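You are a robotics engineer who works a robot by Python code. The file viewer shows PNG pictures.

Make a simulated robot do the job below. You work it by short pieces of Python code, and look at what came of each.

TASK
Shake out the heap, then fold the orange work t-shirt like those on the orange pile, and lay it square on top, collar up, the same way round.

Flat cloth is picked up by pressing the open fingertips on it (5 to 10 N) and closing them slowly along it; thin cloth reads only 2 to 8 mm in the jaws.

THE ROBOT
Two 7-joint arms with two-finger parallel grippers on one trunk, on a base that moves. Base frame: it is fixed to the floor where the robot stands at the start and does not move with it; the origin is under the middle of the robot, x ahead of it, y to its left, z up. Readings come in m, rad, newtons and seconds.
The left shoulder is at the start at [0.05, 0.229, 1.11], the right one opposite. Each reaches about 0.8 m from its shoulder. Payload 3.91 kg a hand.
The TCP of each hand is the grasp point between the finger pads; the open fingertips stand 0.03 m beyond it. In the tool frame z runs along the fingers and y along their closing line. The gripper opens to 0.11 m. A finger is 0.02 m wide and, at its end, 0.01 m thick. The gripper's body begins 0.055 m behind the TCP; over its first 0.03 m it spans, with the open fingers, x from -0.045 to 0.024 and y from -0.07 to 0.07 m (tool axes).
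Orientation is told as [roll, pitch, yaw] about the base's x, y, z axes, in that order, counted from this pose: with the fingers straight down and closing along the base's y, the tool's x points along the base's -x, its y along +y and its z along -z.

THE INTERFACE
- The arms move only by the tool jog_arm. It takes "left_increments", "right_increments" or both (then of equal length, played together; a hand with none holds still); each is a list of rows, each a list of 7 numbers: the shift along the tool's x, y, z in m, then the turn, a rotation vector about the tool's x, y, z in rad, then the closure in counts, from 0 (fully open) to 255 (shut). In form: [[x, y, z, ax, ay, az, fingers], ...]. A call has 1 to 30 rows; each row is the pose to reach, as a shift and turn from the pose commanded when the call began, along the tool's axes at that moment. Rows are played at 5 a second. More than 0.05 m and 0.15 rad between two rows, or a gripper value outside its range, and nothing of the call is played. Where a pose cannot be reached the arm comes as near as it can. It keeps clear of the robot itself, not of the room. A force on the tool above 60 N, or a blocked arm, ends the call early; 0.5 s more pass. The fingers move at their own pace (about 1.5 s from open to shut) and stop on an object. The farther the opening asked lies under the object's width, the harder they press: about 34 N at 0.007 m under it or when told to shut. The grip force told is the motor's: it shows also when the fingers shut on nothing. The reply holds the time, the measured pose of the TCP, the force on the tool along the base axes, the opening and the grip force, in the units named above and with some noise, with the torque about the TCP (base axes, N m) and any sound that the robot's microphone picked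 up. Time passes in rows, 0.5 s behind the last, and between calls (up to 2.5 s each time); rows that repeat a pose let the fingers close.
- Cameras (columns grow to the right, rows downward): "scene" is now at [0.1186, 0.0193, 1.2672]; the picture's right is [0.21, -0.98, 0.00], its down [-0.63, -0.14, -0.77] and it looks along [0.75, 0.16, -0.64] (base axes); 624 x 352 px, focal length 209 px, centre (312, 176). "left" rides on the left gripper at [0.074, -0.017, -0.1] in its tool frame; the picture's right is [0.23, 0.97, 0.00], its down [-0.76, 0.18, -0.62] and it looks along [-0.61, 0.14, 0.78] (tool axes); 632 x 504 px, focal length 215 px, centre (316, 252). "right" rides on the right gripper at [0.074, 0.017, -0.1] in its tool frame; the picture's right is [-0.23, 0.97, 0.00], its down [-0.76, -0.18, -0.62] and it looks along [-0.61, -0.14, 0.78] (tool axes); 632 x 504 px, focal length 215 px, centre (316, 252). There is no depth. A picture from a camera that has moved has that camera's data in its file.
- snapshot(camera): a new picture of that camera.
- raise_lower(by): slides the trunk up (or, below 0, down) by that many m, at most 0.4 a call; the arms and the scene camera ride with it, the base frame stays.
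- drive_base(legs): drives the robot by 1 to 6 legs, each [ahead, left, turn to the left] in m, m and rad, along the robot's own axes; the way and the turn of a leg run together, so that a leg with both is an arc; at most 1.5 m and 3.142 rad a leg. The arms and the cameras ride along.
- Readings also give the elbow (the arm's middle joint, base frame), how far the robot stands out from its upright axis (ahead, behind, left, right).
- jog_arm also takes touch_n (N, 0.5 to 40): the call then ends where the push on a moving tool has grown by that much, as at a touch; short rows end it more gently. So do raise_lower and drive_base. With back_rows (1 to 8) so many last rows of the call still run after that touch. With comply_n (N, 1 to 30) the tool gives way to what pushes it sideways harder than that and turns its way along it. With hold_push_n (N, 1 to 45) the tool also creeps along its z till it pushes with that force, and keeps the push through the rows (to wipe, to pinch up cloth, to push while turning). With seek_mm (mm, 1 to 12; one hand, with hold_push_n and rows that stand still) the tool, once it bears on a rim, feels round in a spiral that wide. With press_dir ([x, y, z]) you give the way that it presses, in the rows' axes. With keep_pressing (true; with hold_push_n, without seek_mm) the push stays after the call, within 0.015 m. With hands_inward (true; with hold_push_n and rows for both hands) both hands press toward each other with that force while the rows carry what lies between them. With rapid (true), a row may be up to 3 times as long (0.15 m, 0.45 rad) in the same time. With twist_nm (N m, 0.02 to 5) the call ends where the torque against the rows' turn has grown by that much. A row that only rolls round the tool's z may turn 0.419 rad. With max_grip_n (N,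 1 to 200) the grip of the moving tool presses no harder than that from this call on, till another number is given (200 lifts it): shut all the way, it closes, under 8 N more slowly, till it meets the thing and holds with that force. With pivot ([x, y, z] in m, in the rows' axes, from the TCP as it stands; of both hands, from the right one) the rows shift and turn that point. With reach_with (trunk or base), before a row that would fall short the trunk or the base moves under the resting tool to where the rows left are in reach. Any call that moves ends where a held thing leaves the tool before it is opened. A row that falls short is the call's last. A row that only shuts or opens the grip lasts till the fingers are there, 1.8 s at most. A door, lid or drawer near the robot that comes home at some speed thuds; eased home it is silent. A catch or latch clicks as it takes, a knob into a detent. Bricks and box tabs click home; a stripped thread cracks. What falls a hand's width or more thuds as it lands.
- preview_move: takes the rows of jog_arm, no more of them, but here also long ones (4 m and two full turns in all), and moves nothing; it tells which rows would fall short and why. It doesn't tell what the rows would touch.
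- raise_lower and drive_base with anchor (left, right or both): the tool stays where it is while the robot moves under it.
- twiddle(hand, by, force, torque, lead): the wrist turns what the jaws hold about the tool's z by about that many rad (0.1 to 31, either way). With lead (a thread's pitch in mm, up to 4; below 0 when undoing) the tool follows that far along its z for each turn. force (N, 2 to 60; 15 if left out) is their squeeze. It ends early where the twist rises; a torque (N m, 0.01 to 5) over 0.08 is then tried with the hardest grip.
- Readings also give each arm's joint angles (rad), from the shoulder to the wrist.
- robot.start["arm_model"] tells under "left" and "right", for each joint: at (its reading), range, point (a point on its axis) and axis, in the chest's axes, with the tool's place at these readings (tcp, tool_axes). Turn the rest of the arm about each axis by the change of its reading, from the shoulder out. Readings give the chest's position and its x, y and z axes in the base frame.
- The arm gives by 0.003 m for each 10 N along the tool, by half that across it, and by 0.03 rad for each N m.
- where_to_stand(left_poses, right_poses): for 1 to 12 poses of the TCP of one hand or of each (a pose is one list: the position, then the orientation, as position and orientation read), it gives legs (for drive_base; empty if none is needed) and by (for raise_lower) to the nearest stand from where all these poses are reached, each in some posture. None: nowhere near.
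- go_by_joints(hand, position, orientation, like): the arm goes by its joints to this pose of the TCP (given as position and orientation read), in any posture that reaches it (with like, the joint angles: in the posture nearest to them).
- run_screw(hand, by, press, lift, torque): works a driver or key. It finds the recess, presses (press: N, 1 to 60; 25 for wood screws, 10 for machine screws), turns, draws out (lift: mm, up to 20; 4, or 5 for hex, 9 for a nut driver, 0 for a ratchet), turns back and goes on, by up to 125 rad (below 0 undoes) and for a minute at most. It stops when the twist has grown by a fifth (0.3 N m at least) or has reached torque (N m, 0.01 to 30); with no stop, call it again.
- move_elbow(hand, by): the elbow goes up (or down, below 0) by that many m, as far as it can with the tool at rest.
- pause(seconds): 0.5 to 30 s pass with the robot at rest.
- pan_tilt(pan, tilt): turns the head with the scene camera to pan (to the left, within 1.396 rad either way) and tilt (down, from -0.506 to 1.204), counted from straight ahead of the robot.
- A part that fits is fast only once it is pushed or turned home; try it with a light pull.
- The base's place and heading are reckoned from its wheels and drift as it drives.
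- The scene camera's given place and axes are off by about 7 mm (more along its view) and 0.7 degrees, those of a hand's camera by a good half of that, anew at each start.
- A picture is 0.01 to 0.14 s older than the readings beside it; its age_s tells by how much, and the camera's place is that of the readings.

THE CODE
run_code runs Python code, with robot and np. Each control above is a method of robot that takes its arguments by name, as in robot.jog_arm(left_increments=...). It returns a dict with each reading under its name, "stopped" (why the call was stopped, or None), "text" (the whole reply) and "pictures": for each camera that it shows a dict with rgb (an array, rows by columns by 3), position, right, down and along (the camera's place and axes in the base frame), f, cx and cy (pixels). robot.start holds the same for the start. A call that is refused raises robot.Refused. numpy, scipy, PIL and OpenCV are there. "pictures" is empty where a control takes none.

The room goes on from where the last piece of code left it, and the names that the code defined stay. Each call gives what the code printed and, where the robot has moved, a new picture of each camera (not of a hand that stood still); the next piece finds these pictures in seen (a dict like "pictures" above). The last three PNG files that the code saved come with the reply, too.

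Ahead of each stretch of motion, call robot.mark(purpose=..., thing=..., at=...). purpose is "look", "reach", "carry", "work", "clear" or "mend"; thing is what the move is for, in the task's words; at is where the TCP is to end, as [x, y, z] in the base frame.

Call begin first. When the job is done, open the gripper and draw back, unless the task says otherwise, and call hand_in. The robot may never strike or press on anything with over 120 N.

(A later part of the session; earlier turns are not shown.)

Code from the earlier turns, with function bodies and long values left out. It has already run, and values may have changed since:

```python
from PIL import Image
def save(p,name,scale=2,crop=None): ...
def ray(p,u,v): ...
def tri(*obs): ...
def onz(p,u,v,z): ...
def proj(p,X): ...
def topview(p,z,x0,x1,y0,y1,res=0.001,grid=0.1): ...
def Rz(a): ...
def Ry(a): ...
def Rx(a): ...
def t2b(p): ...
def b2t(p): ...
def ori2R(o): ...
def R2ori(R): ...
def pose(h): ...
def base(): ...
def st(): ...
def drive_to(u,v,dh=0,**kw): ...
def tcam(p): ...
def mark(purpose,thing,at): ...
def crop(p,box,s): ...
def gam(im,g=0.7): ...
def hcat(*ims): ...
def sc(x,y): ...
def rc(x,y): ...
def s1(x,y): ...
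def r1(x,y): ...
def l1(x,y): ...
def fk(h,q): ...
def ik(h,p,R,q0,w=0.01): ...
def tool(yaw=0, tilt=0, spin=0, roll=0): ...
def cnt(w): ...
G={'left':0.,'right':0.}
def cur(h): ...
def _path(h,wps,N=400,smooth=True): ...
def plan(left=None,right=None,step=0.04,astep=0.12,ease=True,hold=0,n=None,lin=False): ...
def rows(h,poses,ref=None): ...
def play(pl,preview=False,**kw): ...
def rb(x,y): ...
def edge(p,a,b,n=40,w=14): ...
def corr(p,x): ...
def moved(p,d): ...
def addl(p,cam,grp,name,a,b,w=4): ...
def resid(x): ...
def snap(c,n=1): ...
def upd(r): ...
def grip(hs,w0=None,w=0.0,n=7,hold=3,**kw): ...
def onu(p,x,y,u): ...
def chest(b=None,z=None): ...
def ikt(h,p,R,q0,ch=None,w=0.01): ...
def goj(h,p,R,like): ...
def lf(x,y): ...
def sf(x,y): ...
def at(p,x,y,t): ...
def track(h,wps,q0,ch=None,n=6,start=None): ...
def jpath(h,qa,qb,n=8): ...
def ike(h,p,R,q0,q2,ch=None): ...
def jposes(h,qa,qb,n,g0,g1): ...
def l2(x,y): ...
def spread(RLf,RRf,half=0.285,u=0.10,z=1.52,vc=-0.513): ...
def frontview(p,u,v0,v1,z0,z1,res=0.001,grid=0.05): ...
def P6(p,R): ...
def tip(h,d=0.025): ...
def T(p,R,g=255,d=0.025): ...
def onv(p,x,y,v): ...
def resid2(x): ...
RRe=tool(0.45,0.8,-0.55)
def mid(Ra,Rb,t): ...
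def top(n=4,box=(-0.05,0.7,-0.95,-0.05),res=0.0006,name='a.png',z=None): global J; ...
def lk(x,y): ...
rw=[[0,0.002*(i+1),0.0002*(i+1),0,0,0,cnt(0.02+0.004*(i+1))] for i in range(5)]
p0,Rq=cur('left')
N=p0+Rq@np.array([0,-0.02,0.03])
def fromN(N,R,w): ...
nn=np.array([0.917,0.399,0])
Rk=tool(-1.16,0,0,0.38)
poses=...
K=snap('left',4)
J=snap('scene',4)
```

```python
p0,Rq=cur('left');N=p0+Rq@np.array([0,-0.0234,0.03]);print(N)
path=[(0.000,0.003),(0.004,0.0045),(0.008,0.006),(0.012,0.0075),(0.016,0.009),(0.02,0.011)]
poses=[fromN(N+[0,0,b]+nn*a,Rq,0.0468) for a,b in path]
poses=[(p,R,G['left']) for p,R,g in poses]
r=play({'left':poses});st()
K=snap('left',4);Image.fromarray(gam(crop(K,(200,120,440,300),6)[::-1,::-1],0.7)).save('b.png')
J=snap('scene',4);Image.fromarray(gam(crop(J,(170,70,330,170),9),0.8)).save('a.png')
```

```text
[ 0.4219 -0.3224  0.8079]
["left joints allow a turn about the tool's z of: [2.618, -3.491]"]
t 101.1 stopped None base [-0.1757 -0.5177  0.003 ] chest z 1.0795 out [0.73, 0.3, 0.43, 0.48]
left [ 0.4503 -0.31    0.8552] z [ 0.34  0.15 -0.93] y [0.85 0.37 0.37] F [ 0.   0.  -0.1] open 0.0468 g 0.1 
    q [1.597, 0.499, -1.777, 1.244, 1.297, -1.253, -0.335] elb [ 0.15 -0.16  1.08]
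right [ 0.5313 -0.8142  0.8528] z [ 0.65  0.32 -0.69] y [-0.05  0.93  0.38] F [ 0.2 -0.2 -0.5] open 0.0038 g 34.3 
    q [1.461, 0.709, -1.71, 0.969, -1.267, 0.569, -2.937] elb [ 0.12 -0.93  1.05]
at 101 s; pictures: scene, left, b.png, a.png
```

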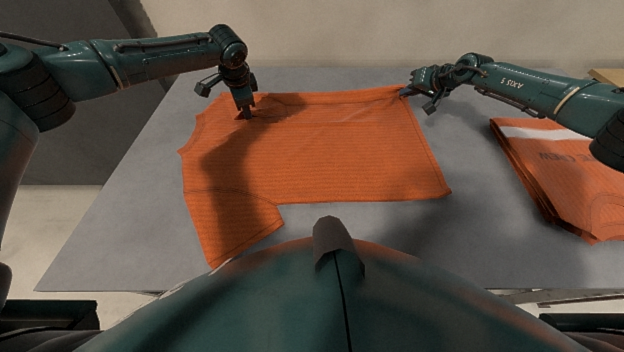

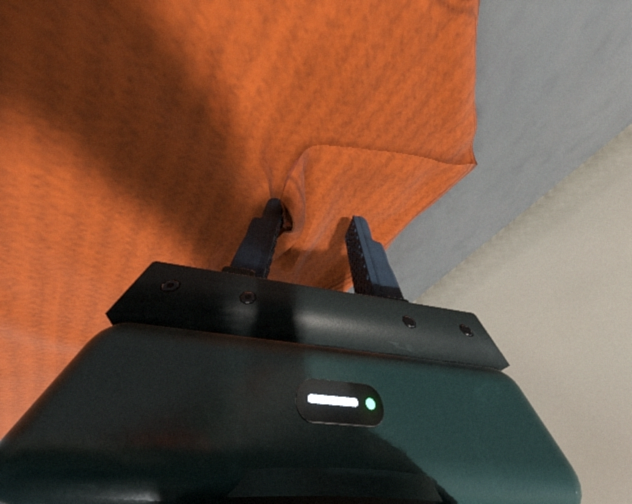

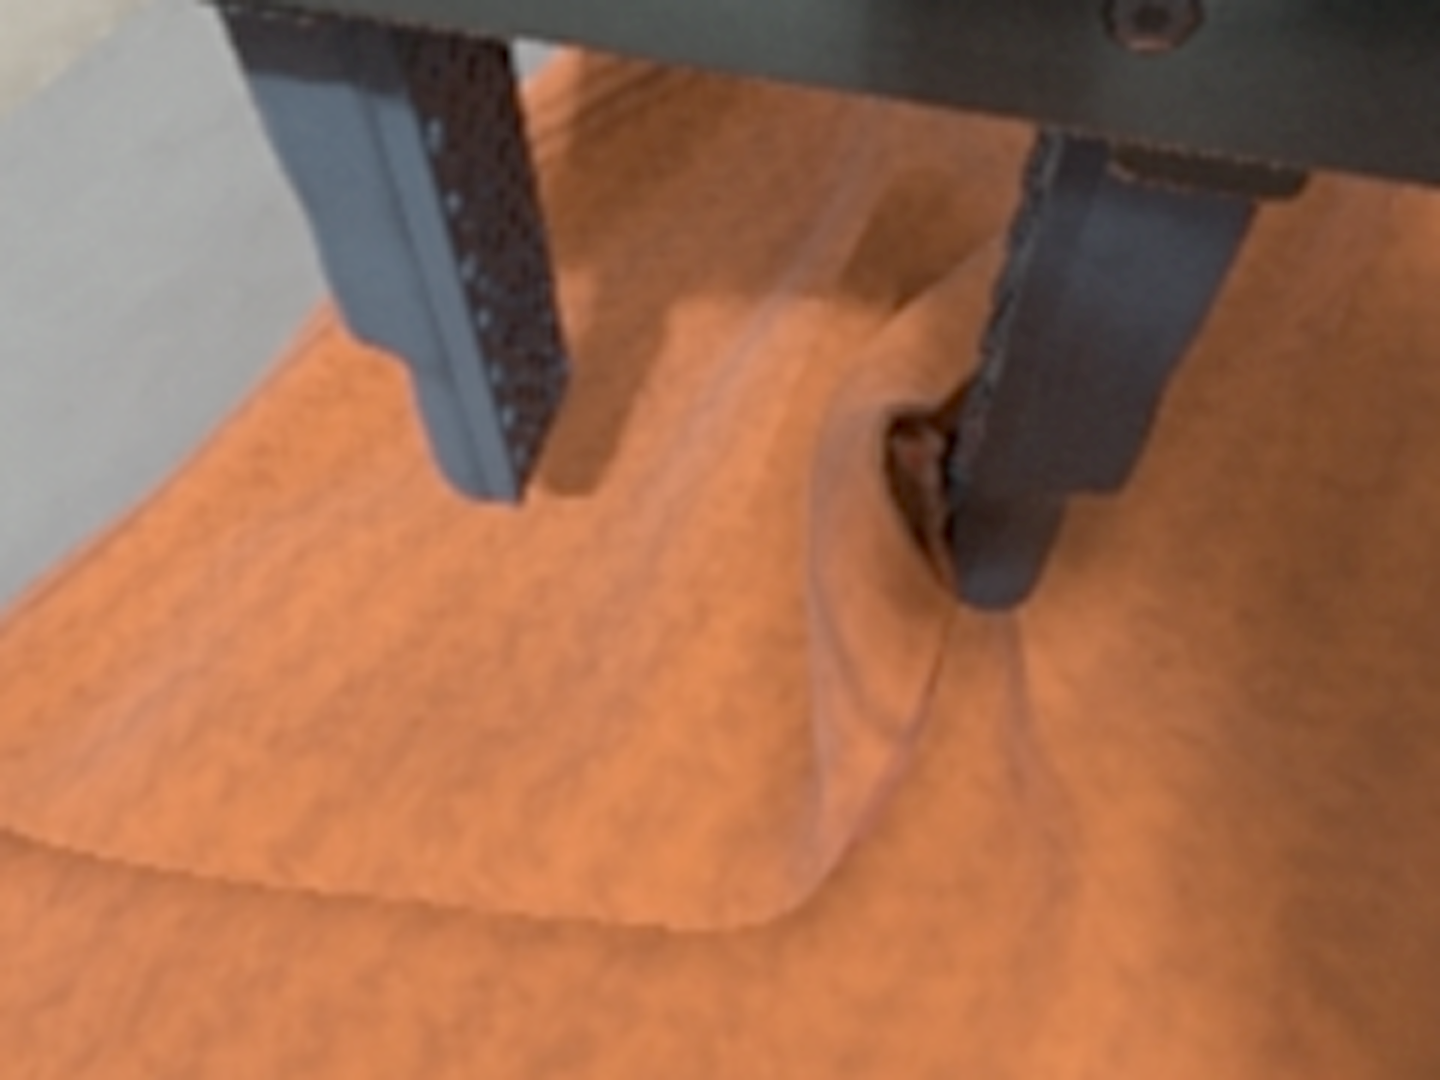

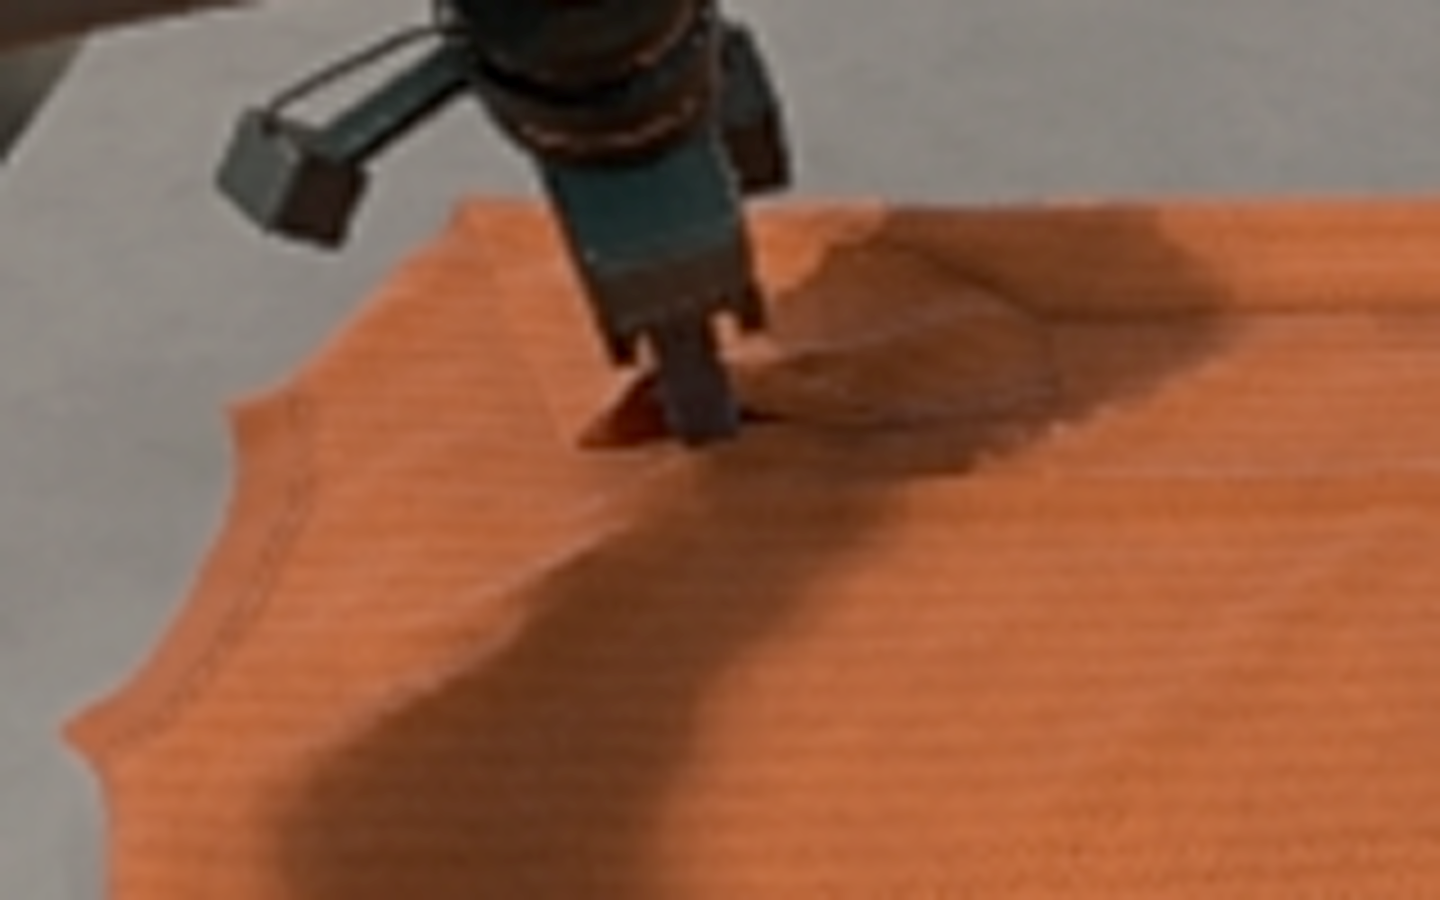

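```python
p0,Rq=cur('left');N=p0+Rq@np.array([0,-0.0234,0.03]);Rk2=tool(-1.16,0,0,0.22)
mark('work','pinch the cuff of the far sleeve',fromN(N+[0,0,0.002]+nn*0.006,Rk2,0.003)[0])
poses=[]
for t in np.linspace(0,1,8)[1:]:
    w=0.0468*(1-t)+0.003*t
    p,R,g=fromN(N+[0,0,0.0015*t]+nn*0.006*t,mid(Rq,Rk2,t),w)
    poses.append((p,R,cnt(min(0.0468,w+0.003)) if t<1 else 255))
poses+=[poses[-1]]*2
r=play({'left':poses});st()
p0,Rq=cur('left')
r=play(plan(left=[(p0+[0.005,0,0.04],Rq,255)],step=0.012));st()
K=snap('left',4);Image.fromarray(gam(crop(K,(140,60,500,300),4)[::-1,::-1],0.7)).save('b.png')
J=snap('scene',4);Image.fromarray(gam(crop(J,(170,70,330,170),9),0.8)).save('a.png')
```

```text
["left joints allow a turn about the tool's z of: [2.443, -3.491]"]
t 103.0 stopped None base [-0.1757 -0.5177  0.003 ] chest z 1.0795 out [0.73, 0.3, 0.42, 0.48]
left [ 0.4412 -0.3138  0.8493] z [ 0.2   0.09 -0.98] y [0.9  0.39 0.22] F [0.4 0.1 0. ] open 0.0034 g 6.5 
    q [1.571, 0.473, -1.728, 1.147, 1.433, -1.325, -0.457] elb [ 0.16 -0.16  1.08]
right [ 0.5313 -0.8141  0.8528] z [ 0.65  0.32 -0.69] y [-0.05  0.93  0.38] F [ 0.1 -0.  -0.6] open 0.0038 g 34.1 
    q [1.461, 0.709, -1.71, 0.969, -1.267, 0.569, -2.937] elb [ 0.12 -0.93  1.05]
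["left joints allow a turn about the tool's z of: [2.443, -3.491]"]
t 104.4 stopped None base [-0.1757 -0.5177  0.003 ] chest z 1.0779 out [0.73, 0.3, 0.42, 0.48]
left [ 0.4463 -0.3133  0.8896] z [ 0.2   0.09 -0.98] y [0.89 0.39 0.22] F [ 0.3 -0.  -0.1] open 0.0034 g 6.6 
    q [1.648, 0.464, -1.726, 1.124, 1.487, -1.384, -0.487] elb [ 0.16 -0.17  1.1 ]
right [ 0.5312 -0.8141  0.8529] z [ 0.65  0.31 -0.69] y [-0.05  0.93  0.38] F [-0.1  0.1 -0.4] open 0.0038 g 34.0 
    q [1.464, 0.709, -1.712, 0.972, -1.267, 0.571, -2.936] elb [ 0.12 -0.93  1.05]
at 104 s; pictures: scene, left, b.png, a.png
```

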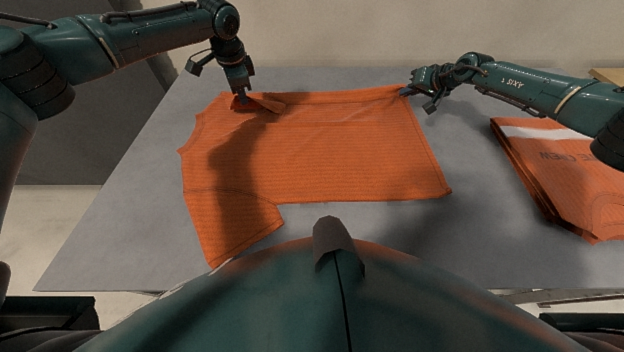

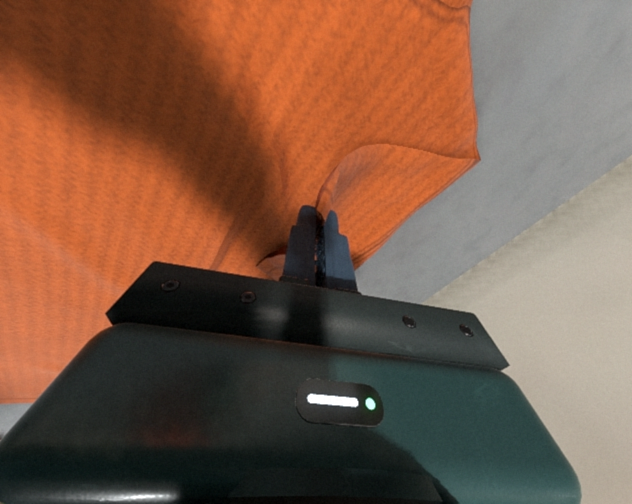

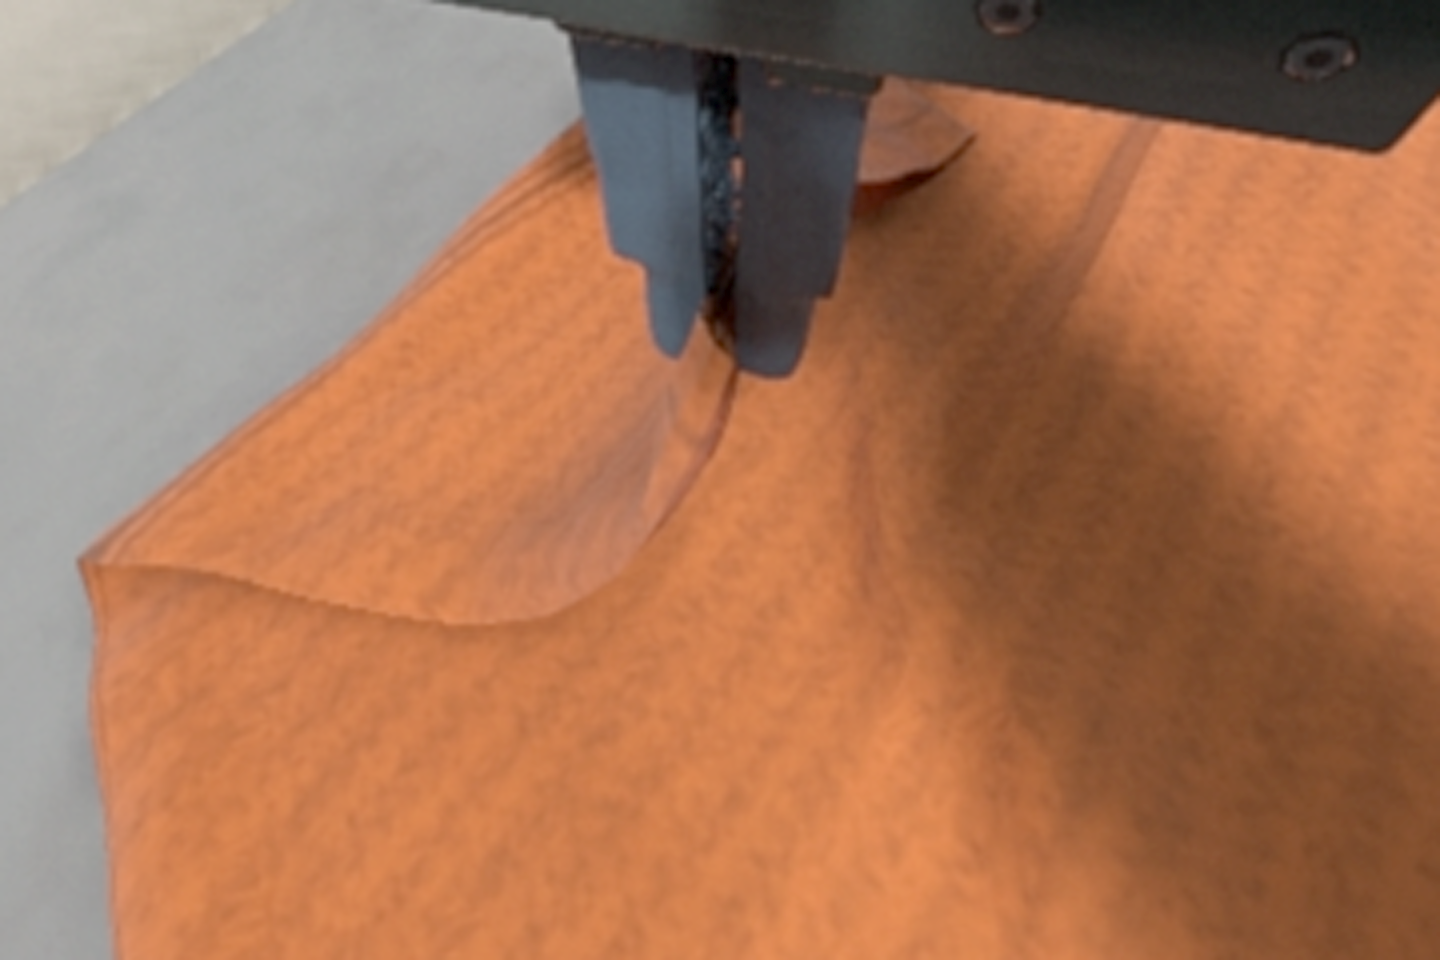

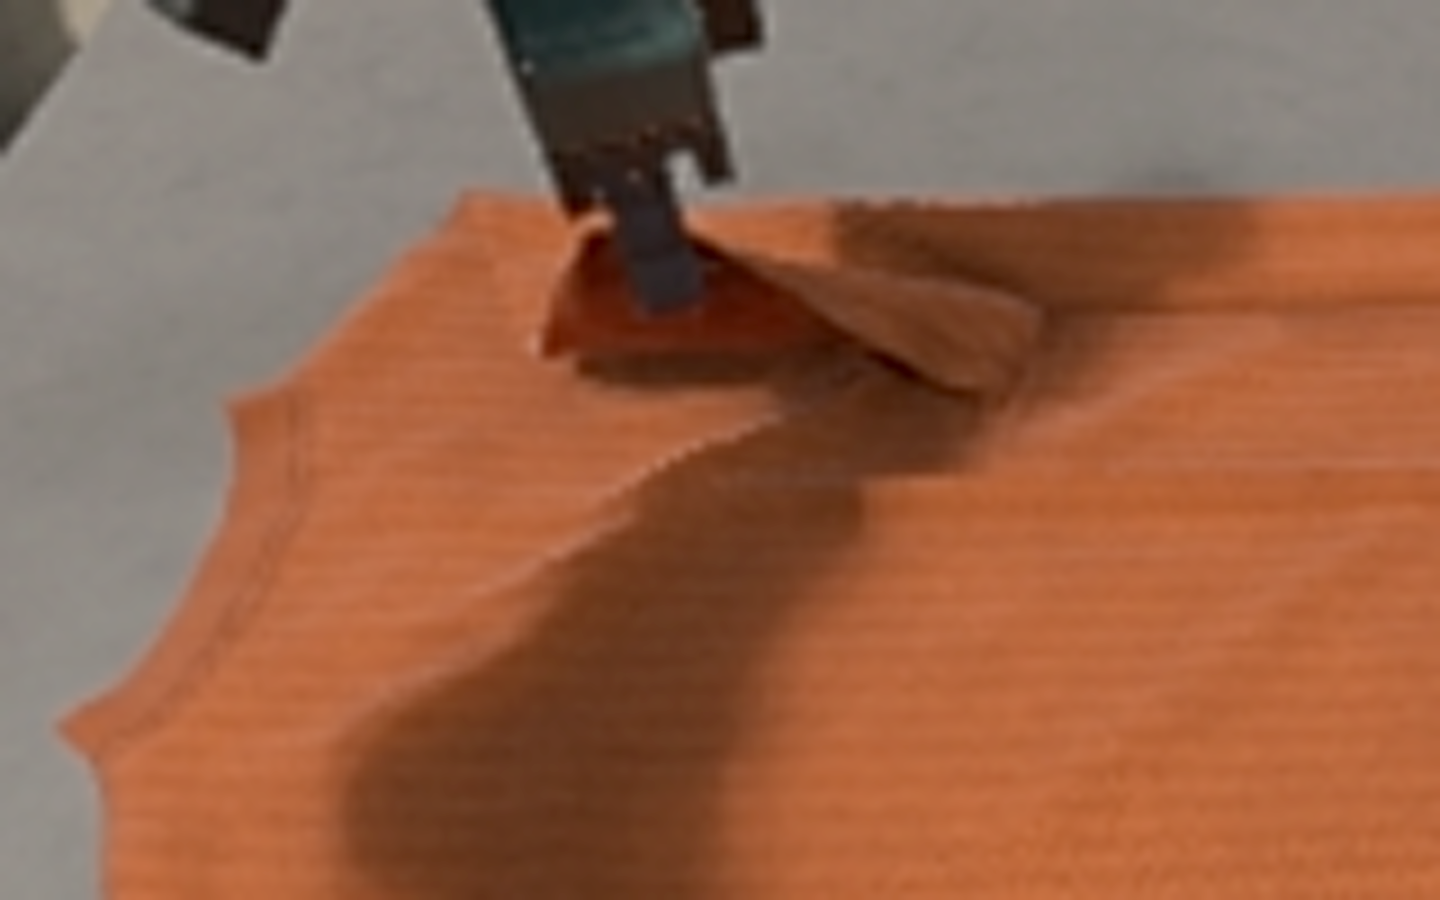

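```python
top();print(tip('left'),tip('right'))
```

```text
[ 0.4513 -0.3111  0.8652] [ 0.5473 -0.8063  0.8355]
at 104 s; pictures: a.png
```

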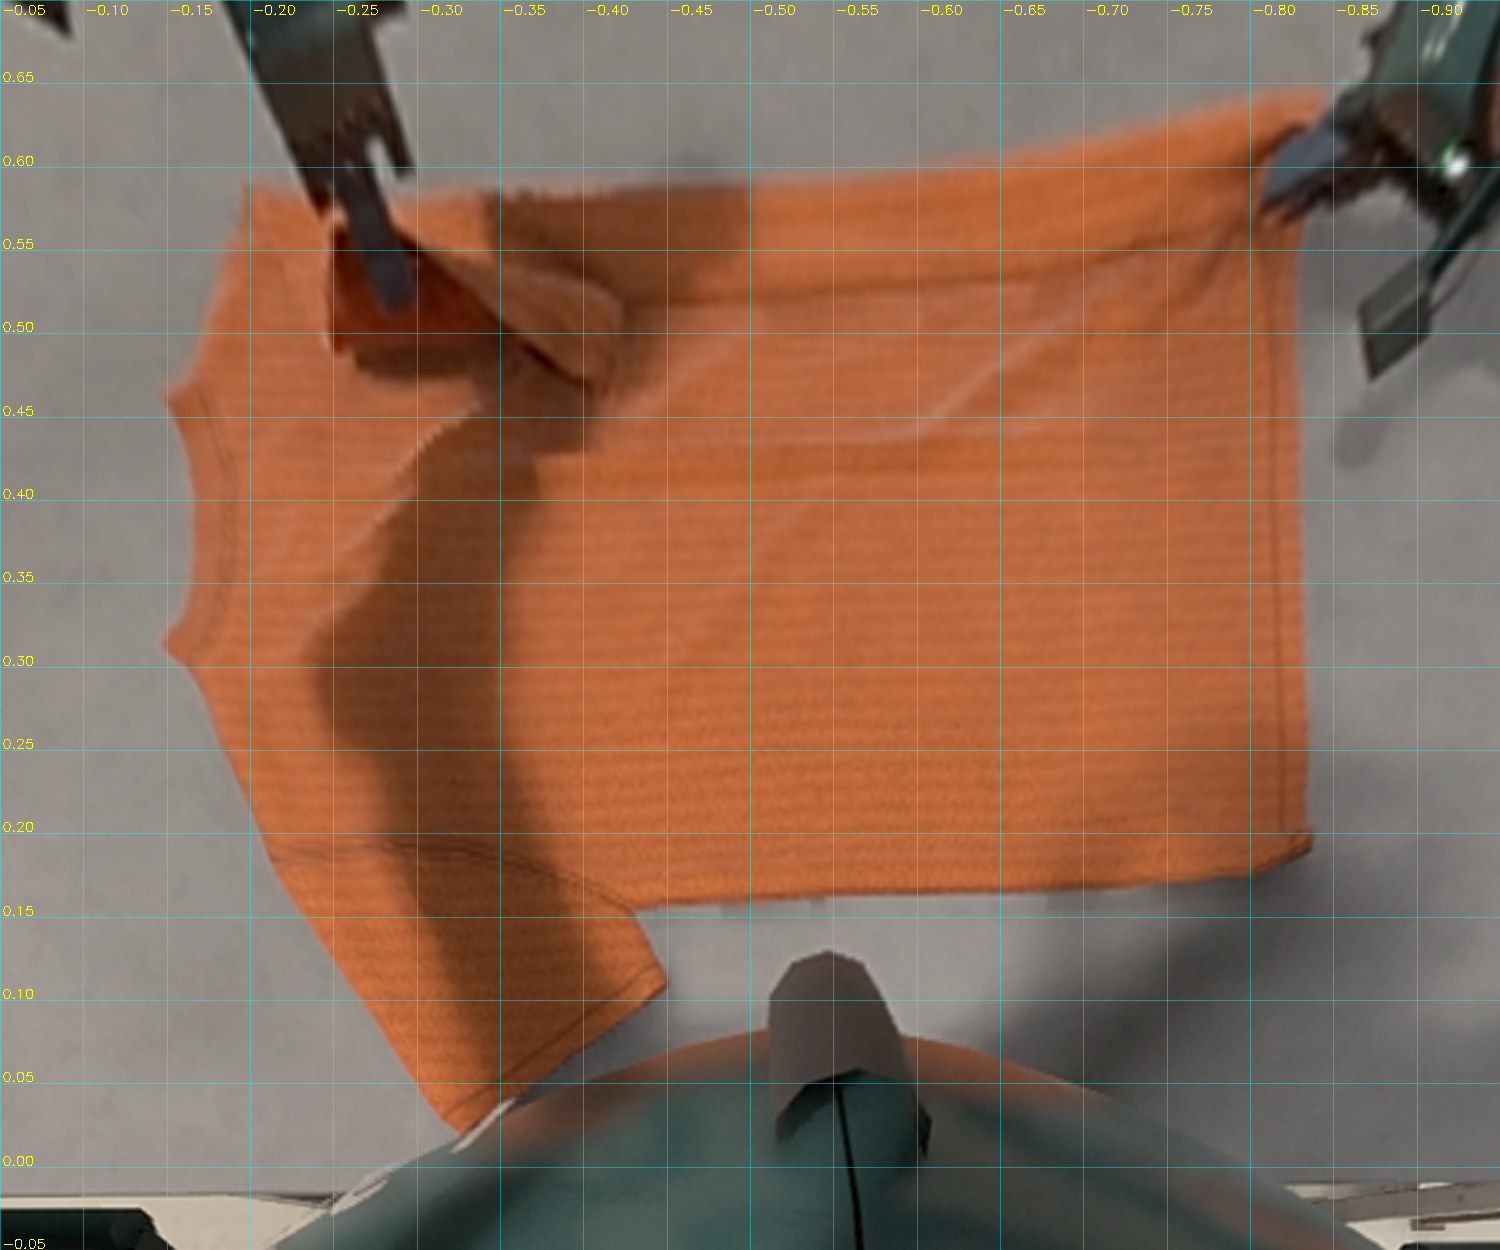

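```python
RLg=tool(-1.2,0,0,0.6)
mark('work','fold the far side of the t-shirt in',T([0.33,-0.33,0.83],RLg)[0])
pl=plan(left=[T([0.42,-0.32,0.885],mid(Rq,RLg,0.4)),T([0.36,-0.328,0.86],RLg),T([0.328,-0.33,0.828],RLg)],
        right=[T([0.545,-0.808,0.848],RRe),T([0.52,-0.81,0.846],RRe),T([0.498,-0.81,0.83],RRe)],step=0.014)
r=play(pl,preview=True)
if 'every row' in r['text']:
    r=play(pl);st();top();save(gam(J['rgb']),'b.png',3)
```

```text
13 rows: every row is in reach
["left joints allow a turn about the tool's z of: [3.491, -4.189]", "right joints allow a turn about the tool's z of: [6.283, -0.175]"]
t 107.3 stopped None base [-0.1757 -0.5177  0.003 ] chest z 1.0781 out [0.68, 0.3, 0.48, 0.52]
left [ 0.3147 -0.3352  0.8484] z [ 0.53  0.2  -0.83] y [0.77 0.3  0.56] F [ 0.6 -0.1 -0.1] open 0.0034 g 6.4 
    q [1.648, 0.7, -1.908, 2.011, 0.895, -1.396, 0.251] elb [ 0.12 -0.1   1.09]
right [ 0.4821 -0.8182  0.8469] z [ 0.65  0.31 -0.69] y [-0.05  0.93  0.38] F [ 0.4  0.1 -0.2] open 0.0038 g 34.4 
    q [1.515, 0.883, -1.812, 1.283, -1.447, 0.487, -2.697] elb [ 0.09 -0.97  1.06]
at 107 s; pictures: scene, right, left, a.png, b.png
```

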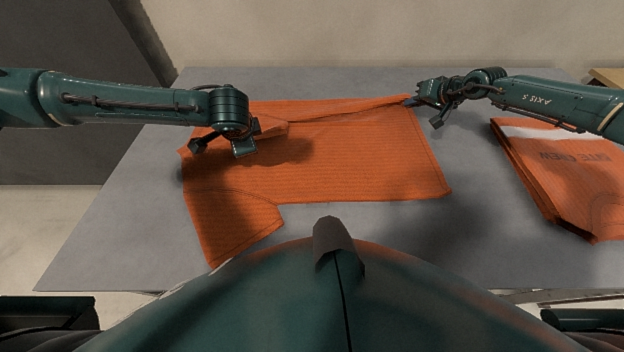

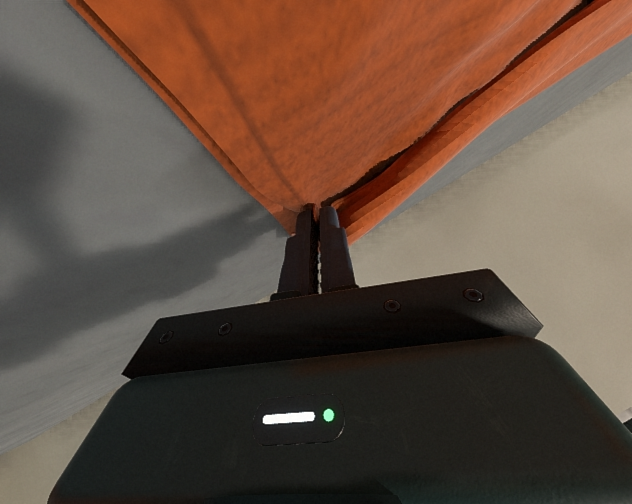

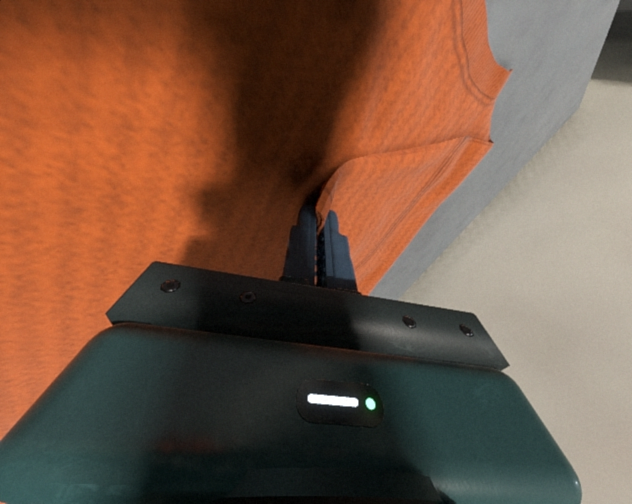

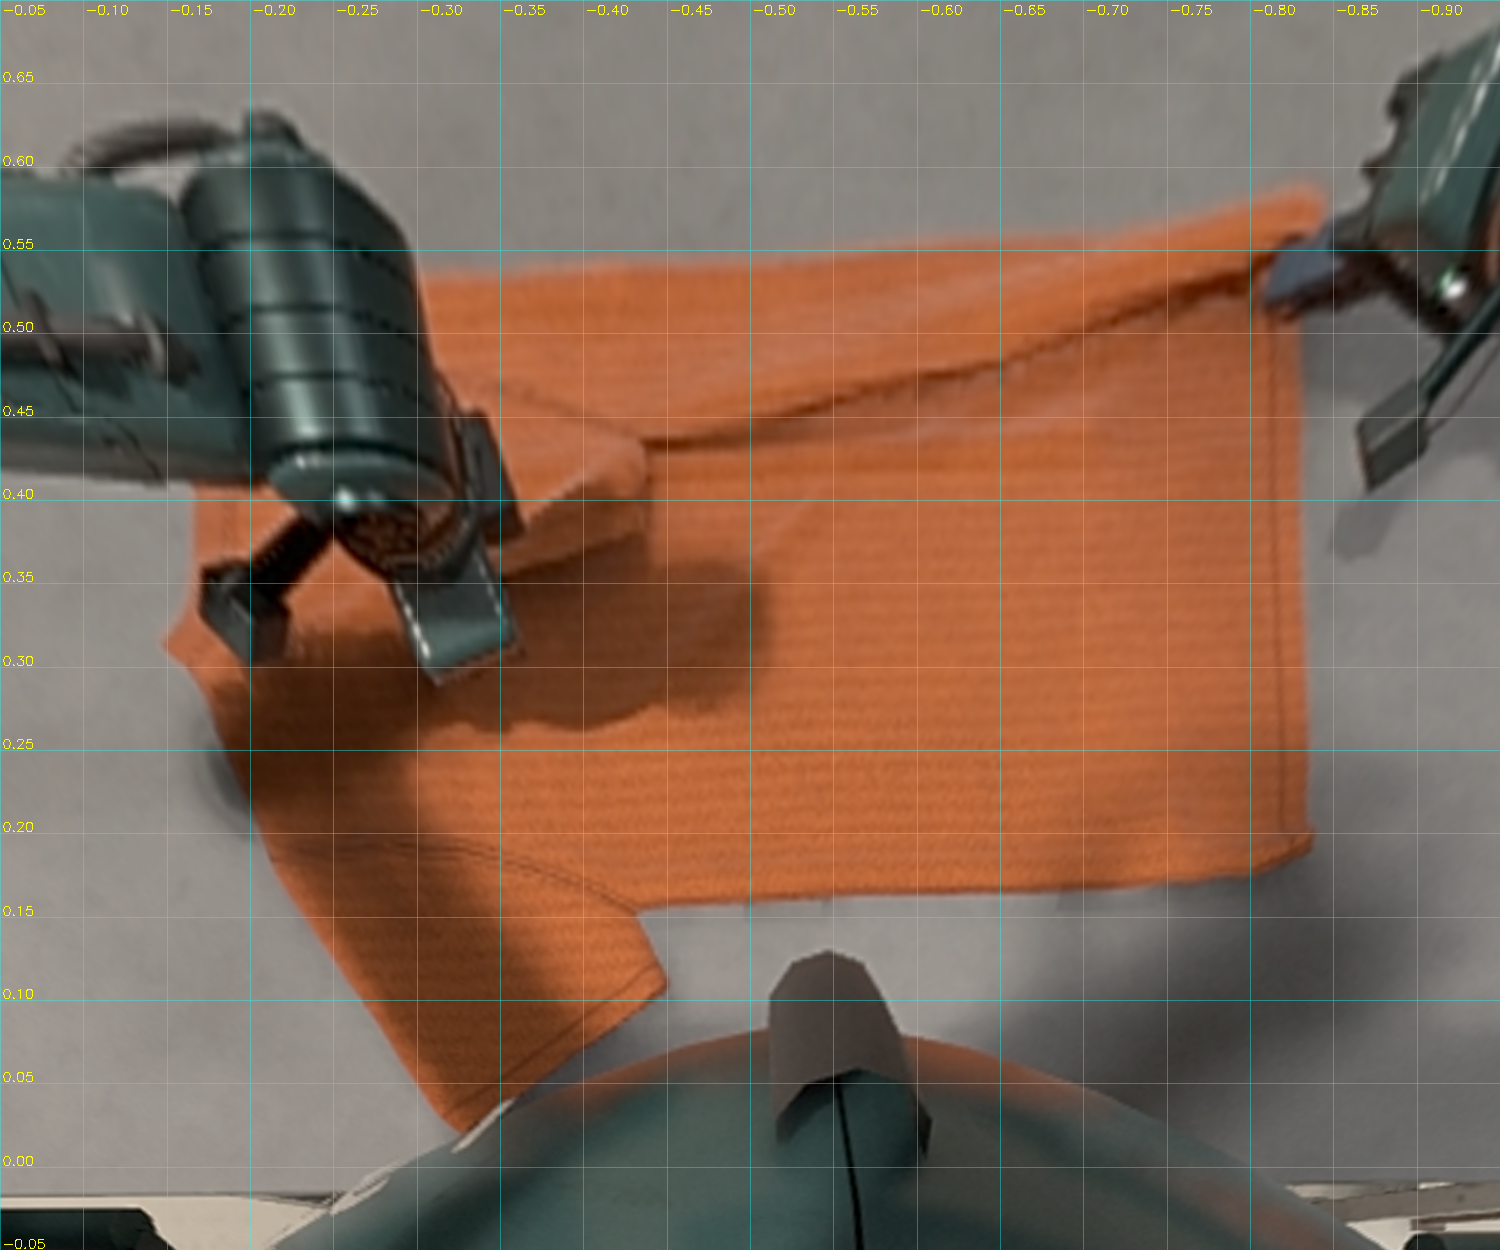

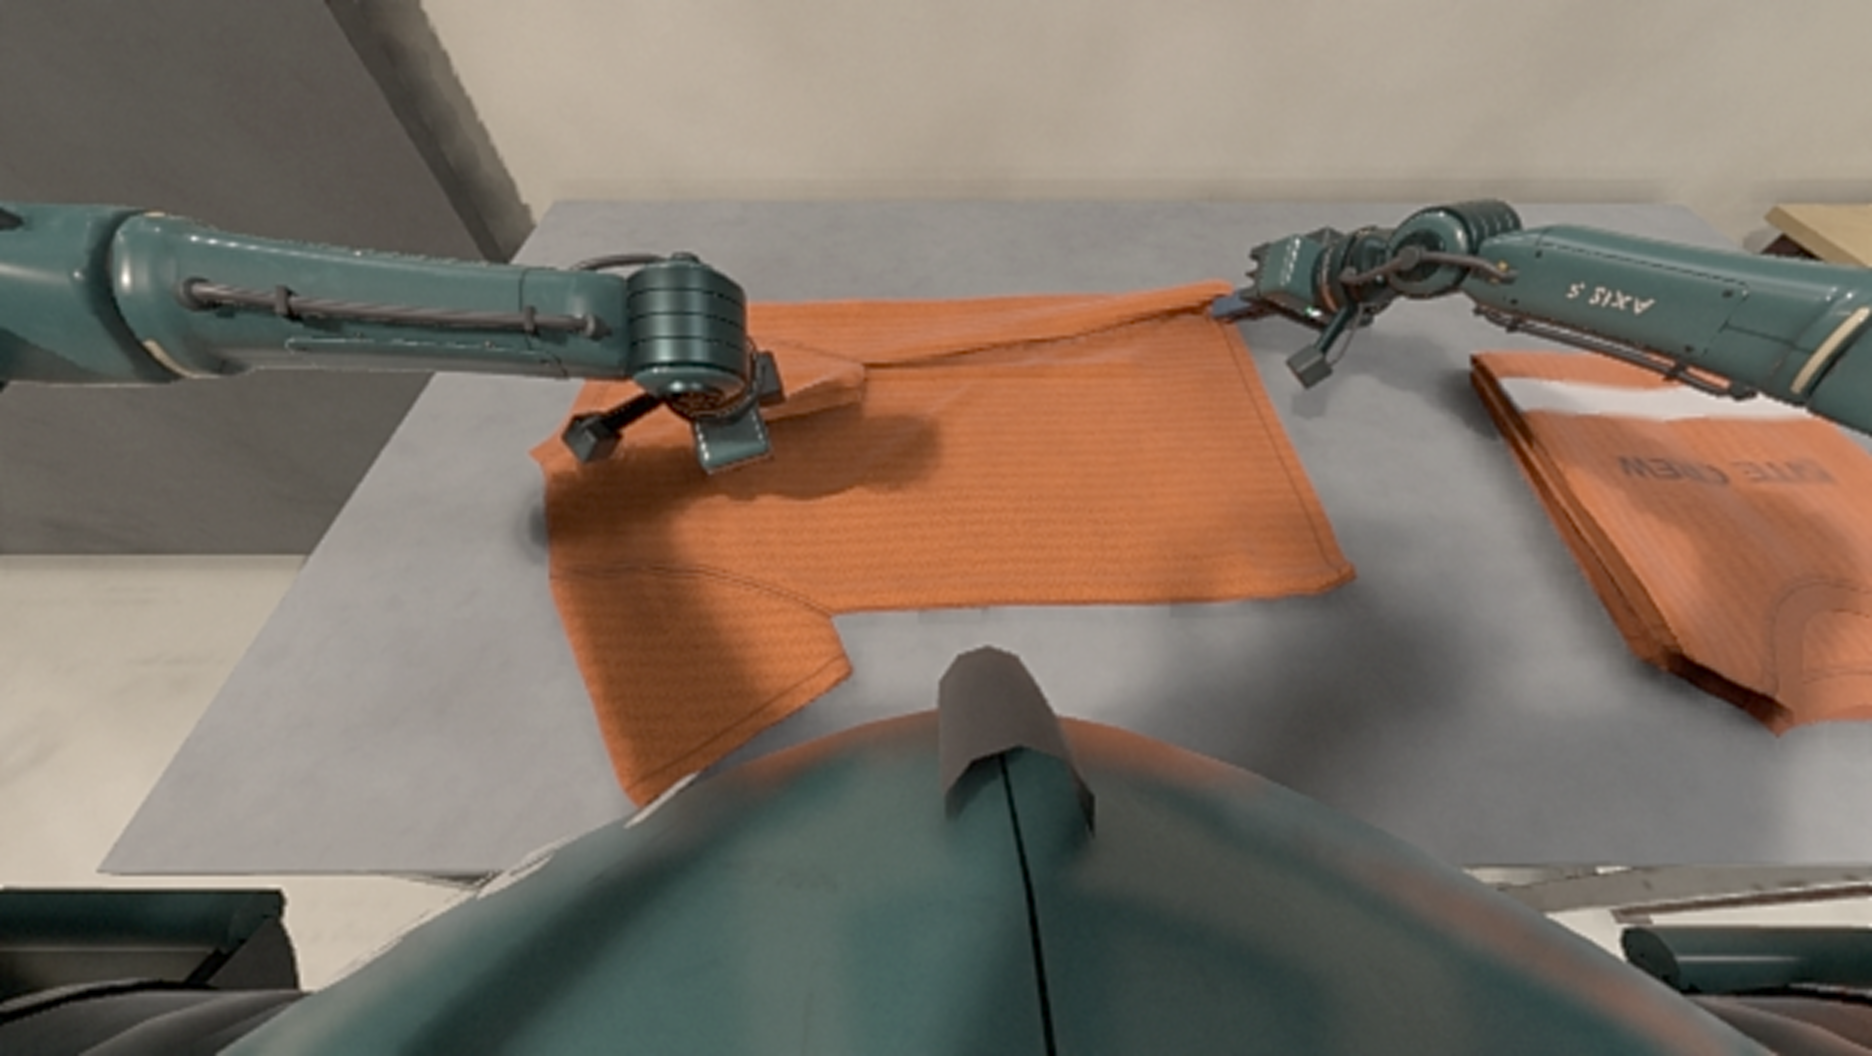

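```python
K=snap('left',3);KR=snap('right',3)
print('fold corner',onz(K,492,142,0.81),'neck far',onz(K,510,70,0.806),'fold mid',onz(K,385,272,0.812))
Image.fromarray(gam(crop(KR,(180,100,460,300),5)[::-1,::-1],0.6)).save('b.png')
pl=plan(left=[T([0.324,-0.33,0.828],RLg),T([0.318,-0.33,0.826],RLg)],
        right=[T([0.475,-0.812,0.838],RRe),T([0.447,-0.812,0.828],RRe)],step=0.012)
r=play(pl);st();top()
```

```text
fold corner [ 0.5309 -0.1806  0.81  ] neck far [ 0.4613 -0.1498  0.806 ] fold mid [ 0.5269 -0.3806  0.812 ]
["left joints allow a turn about the tool's z of: [3.491, -4.189]", "right joints allow a turn about the tool's z of: [5.411, -0.524]"]
t 109.1 stopped None base [-0.1757 -0.5177  0.003 ] chest z 1.0781 out [0.63, 0.3, 0.48, 0.55]
left [ 0.3051 -0.3352  0.8468] z [ 0.53  0.2  -0.83] y [0.77 0.3  0.56] F [ 0.2 -0.1 -0.3] open 0.0034 g 6.3 
    q [1.642, 0.709, -1.909, 2.046, 0.883, -1.412, 0.272] elb [ 0.12 -0.1   1.09]
right [ 0.4309 -0.819   0.8461] z [ 0.64  0.31 -0.7 ] y [-0.04  0.93  0.37] F [-0.1  0.  -0.2] open 0.0038 g 33.9 
    q [1.588, 1.026, -1.911, 1.539, -1.649, 0.452, -2.461] elb [ 0.05 -1.    1.07]
at 109 s; pictures: scene, right, left, b.png, a.png
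```

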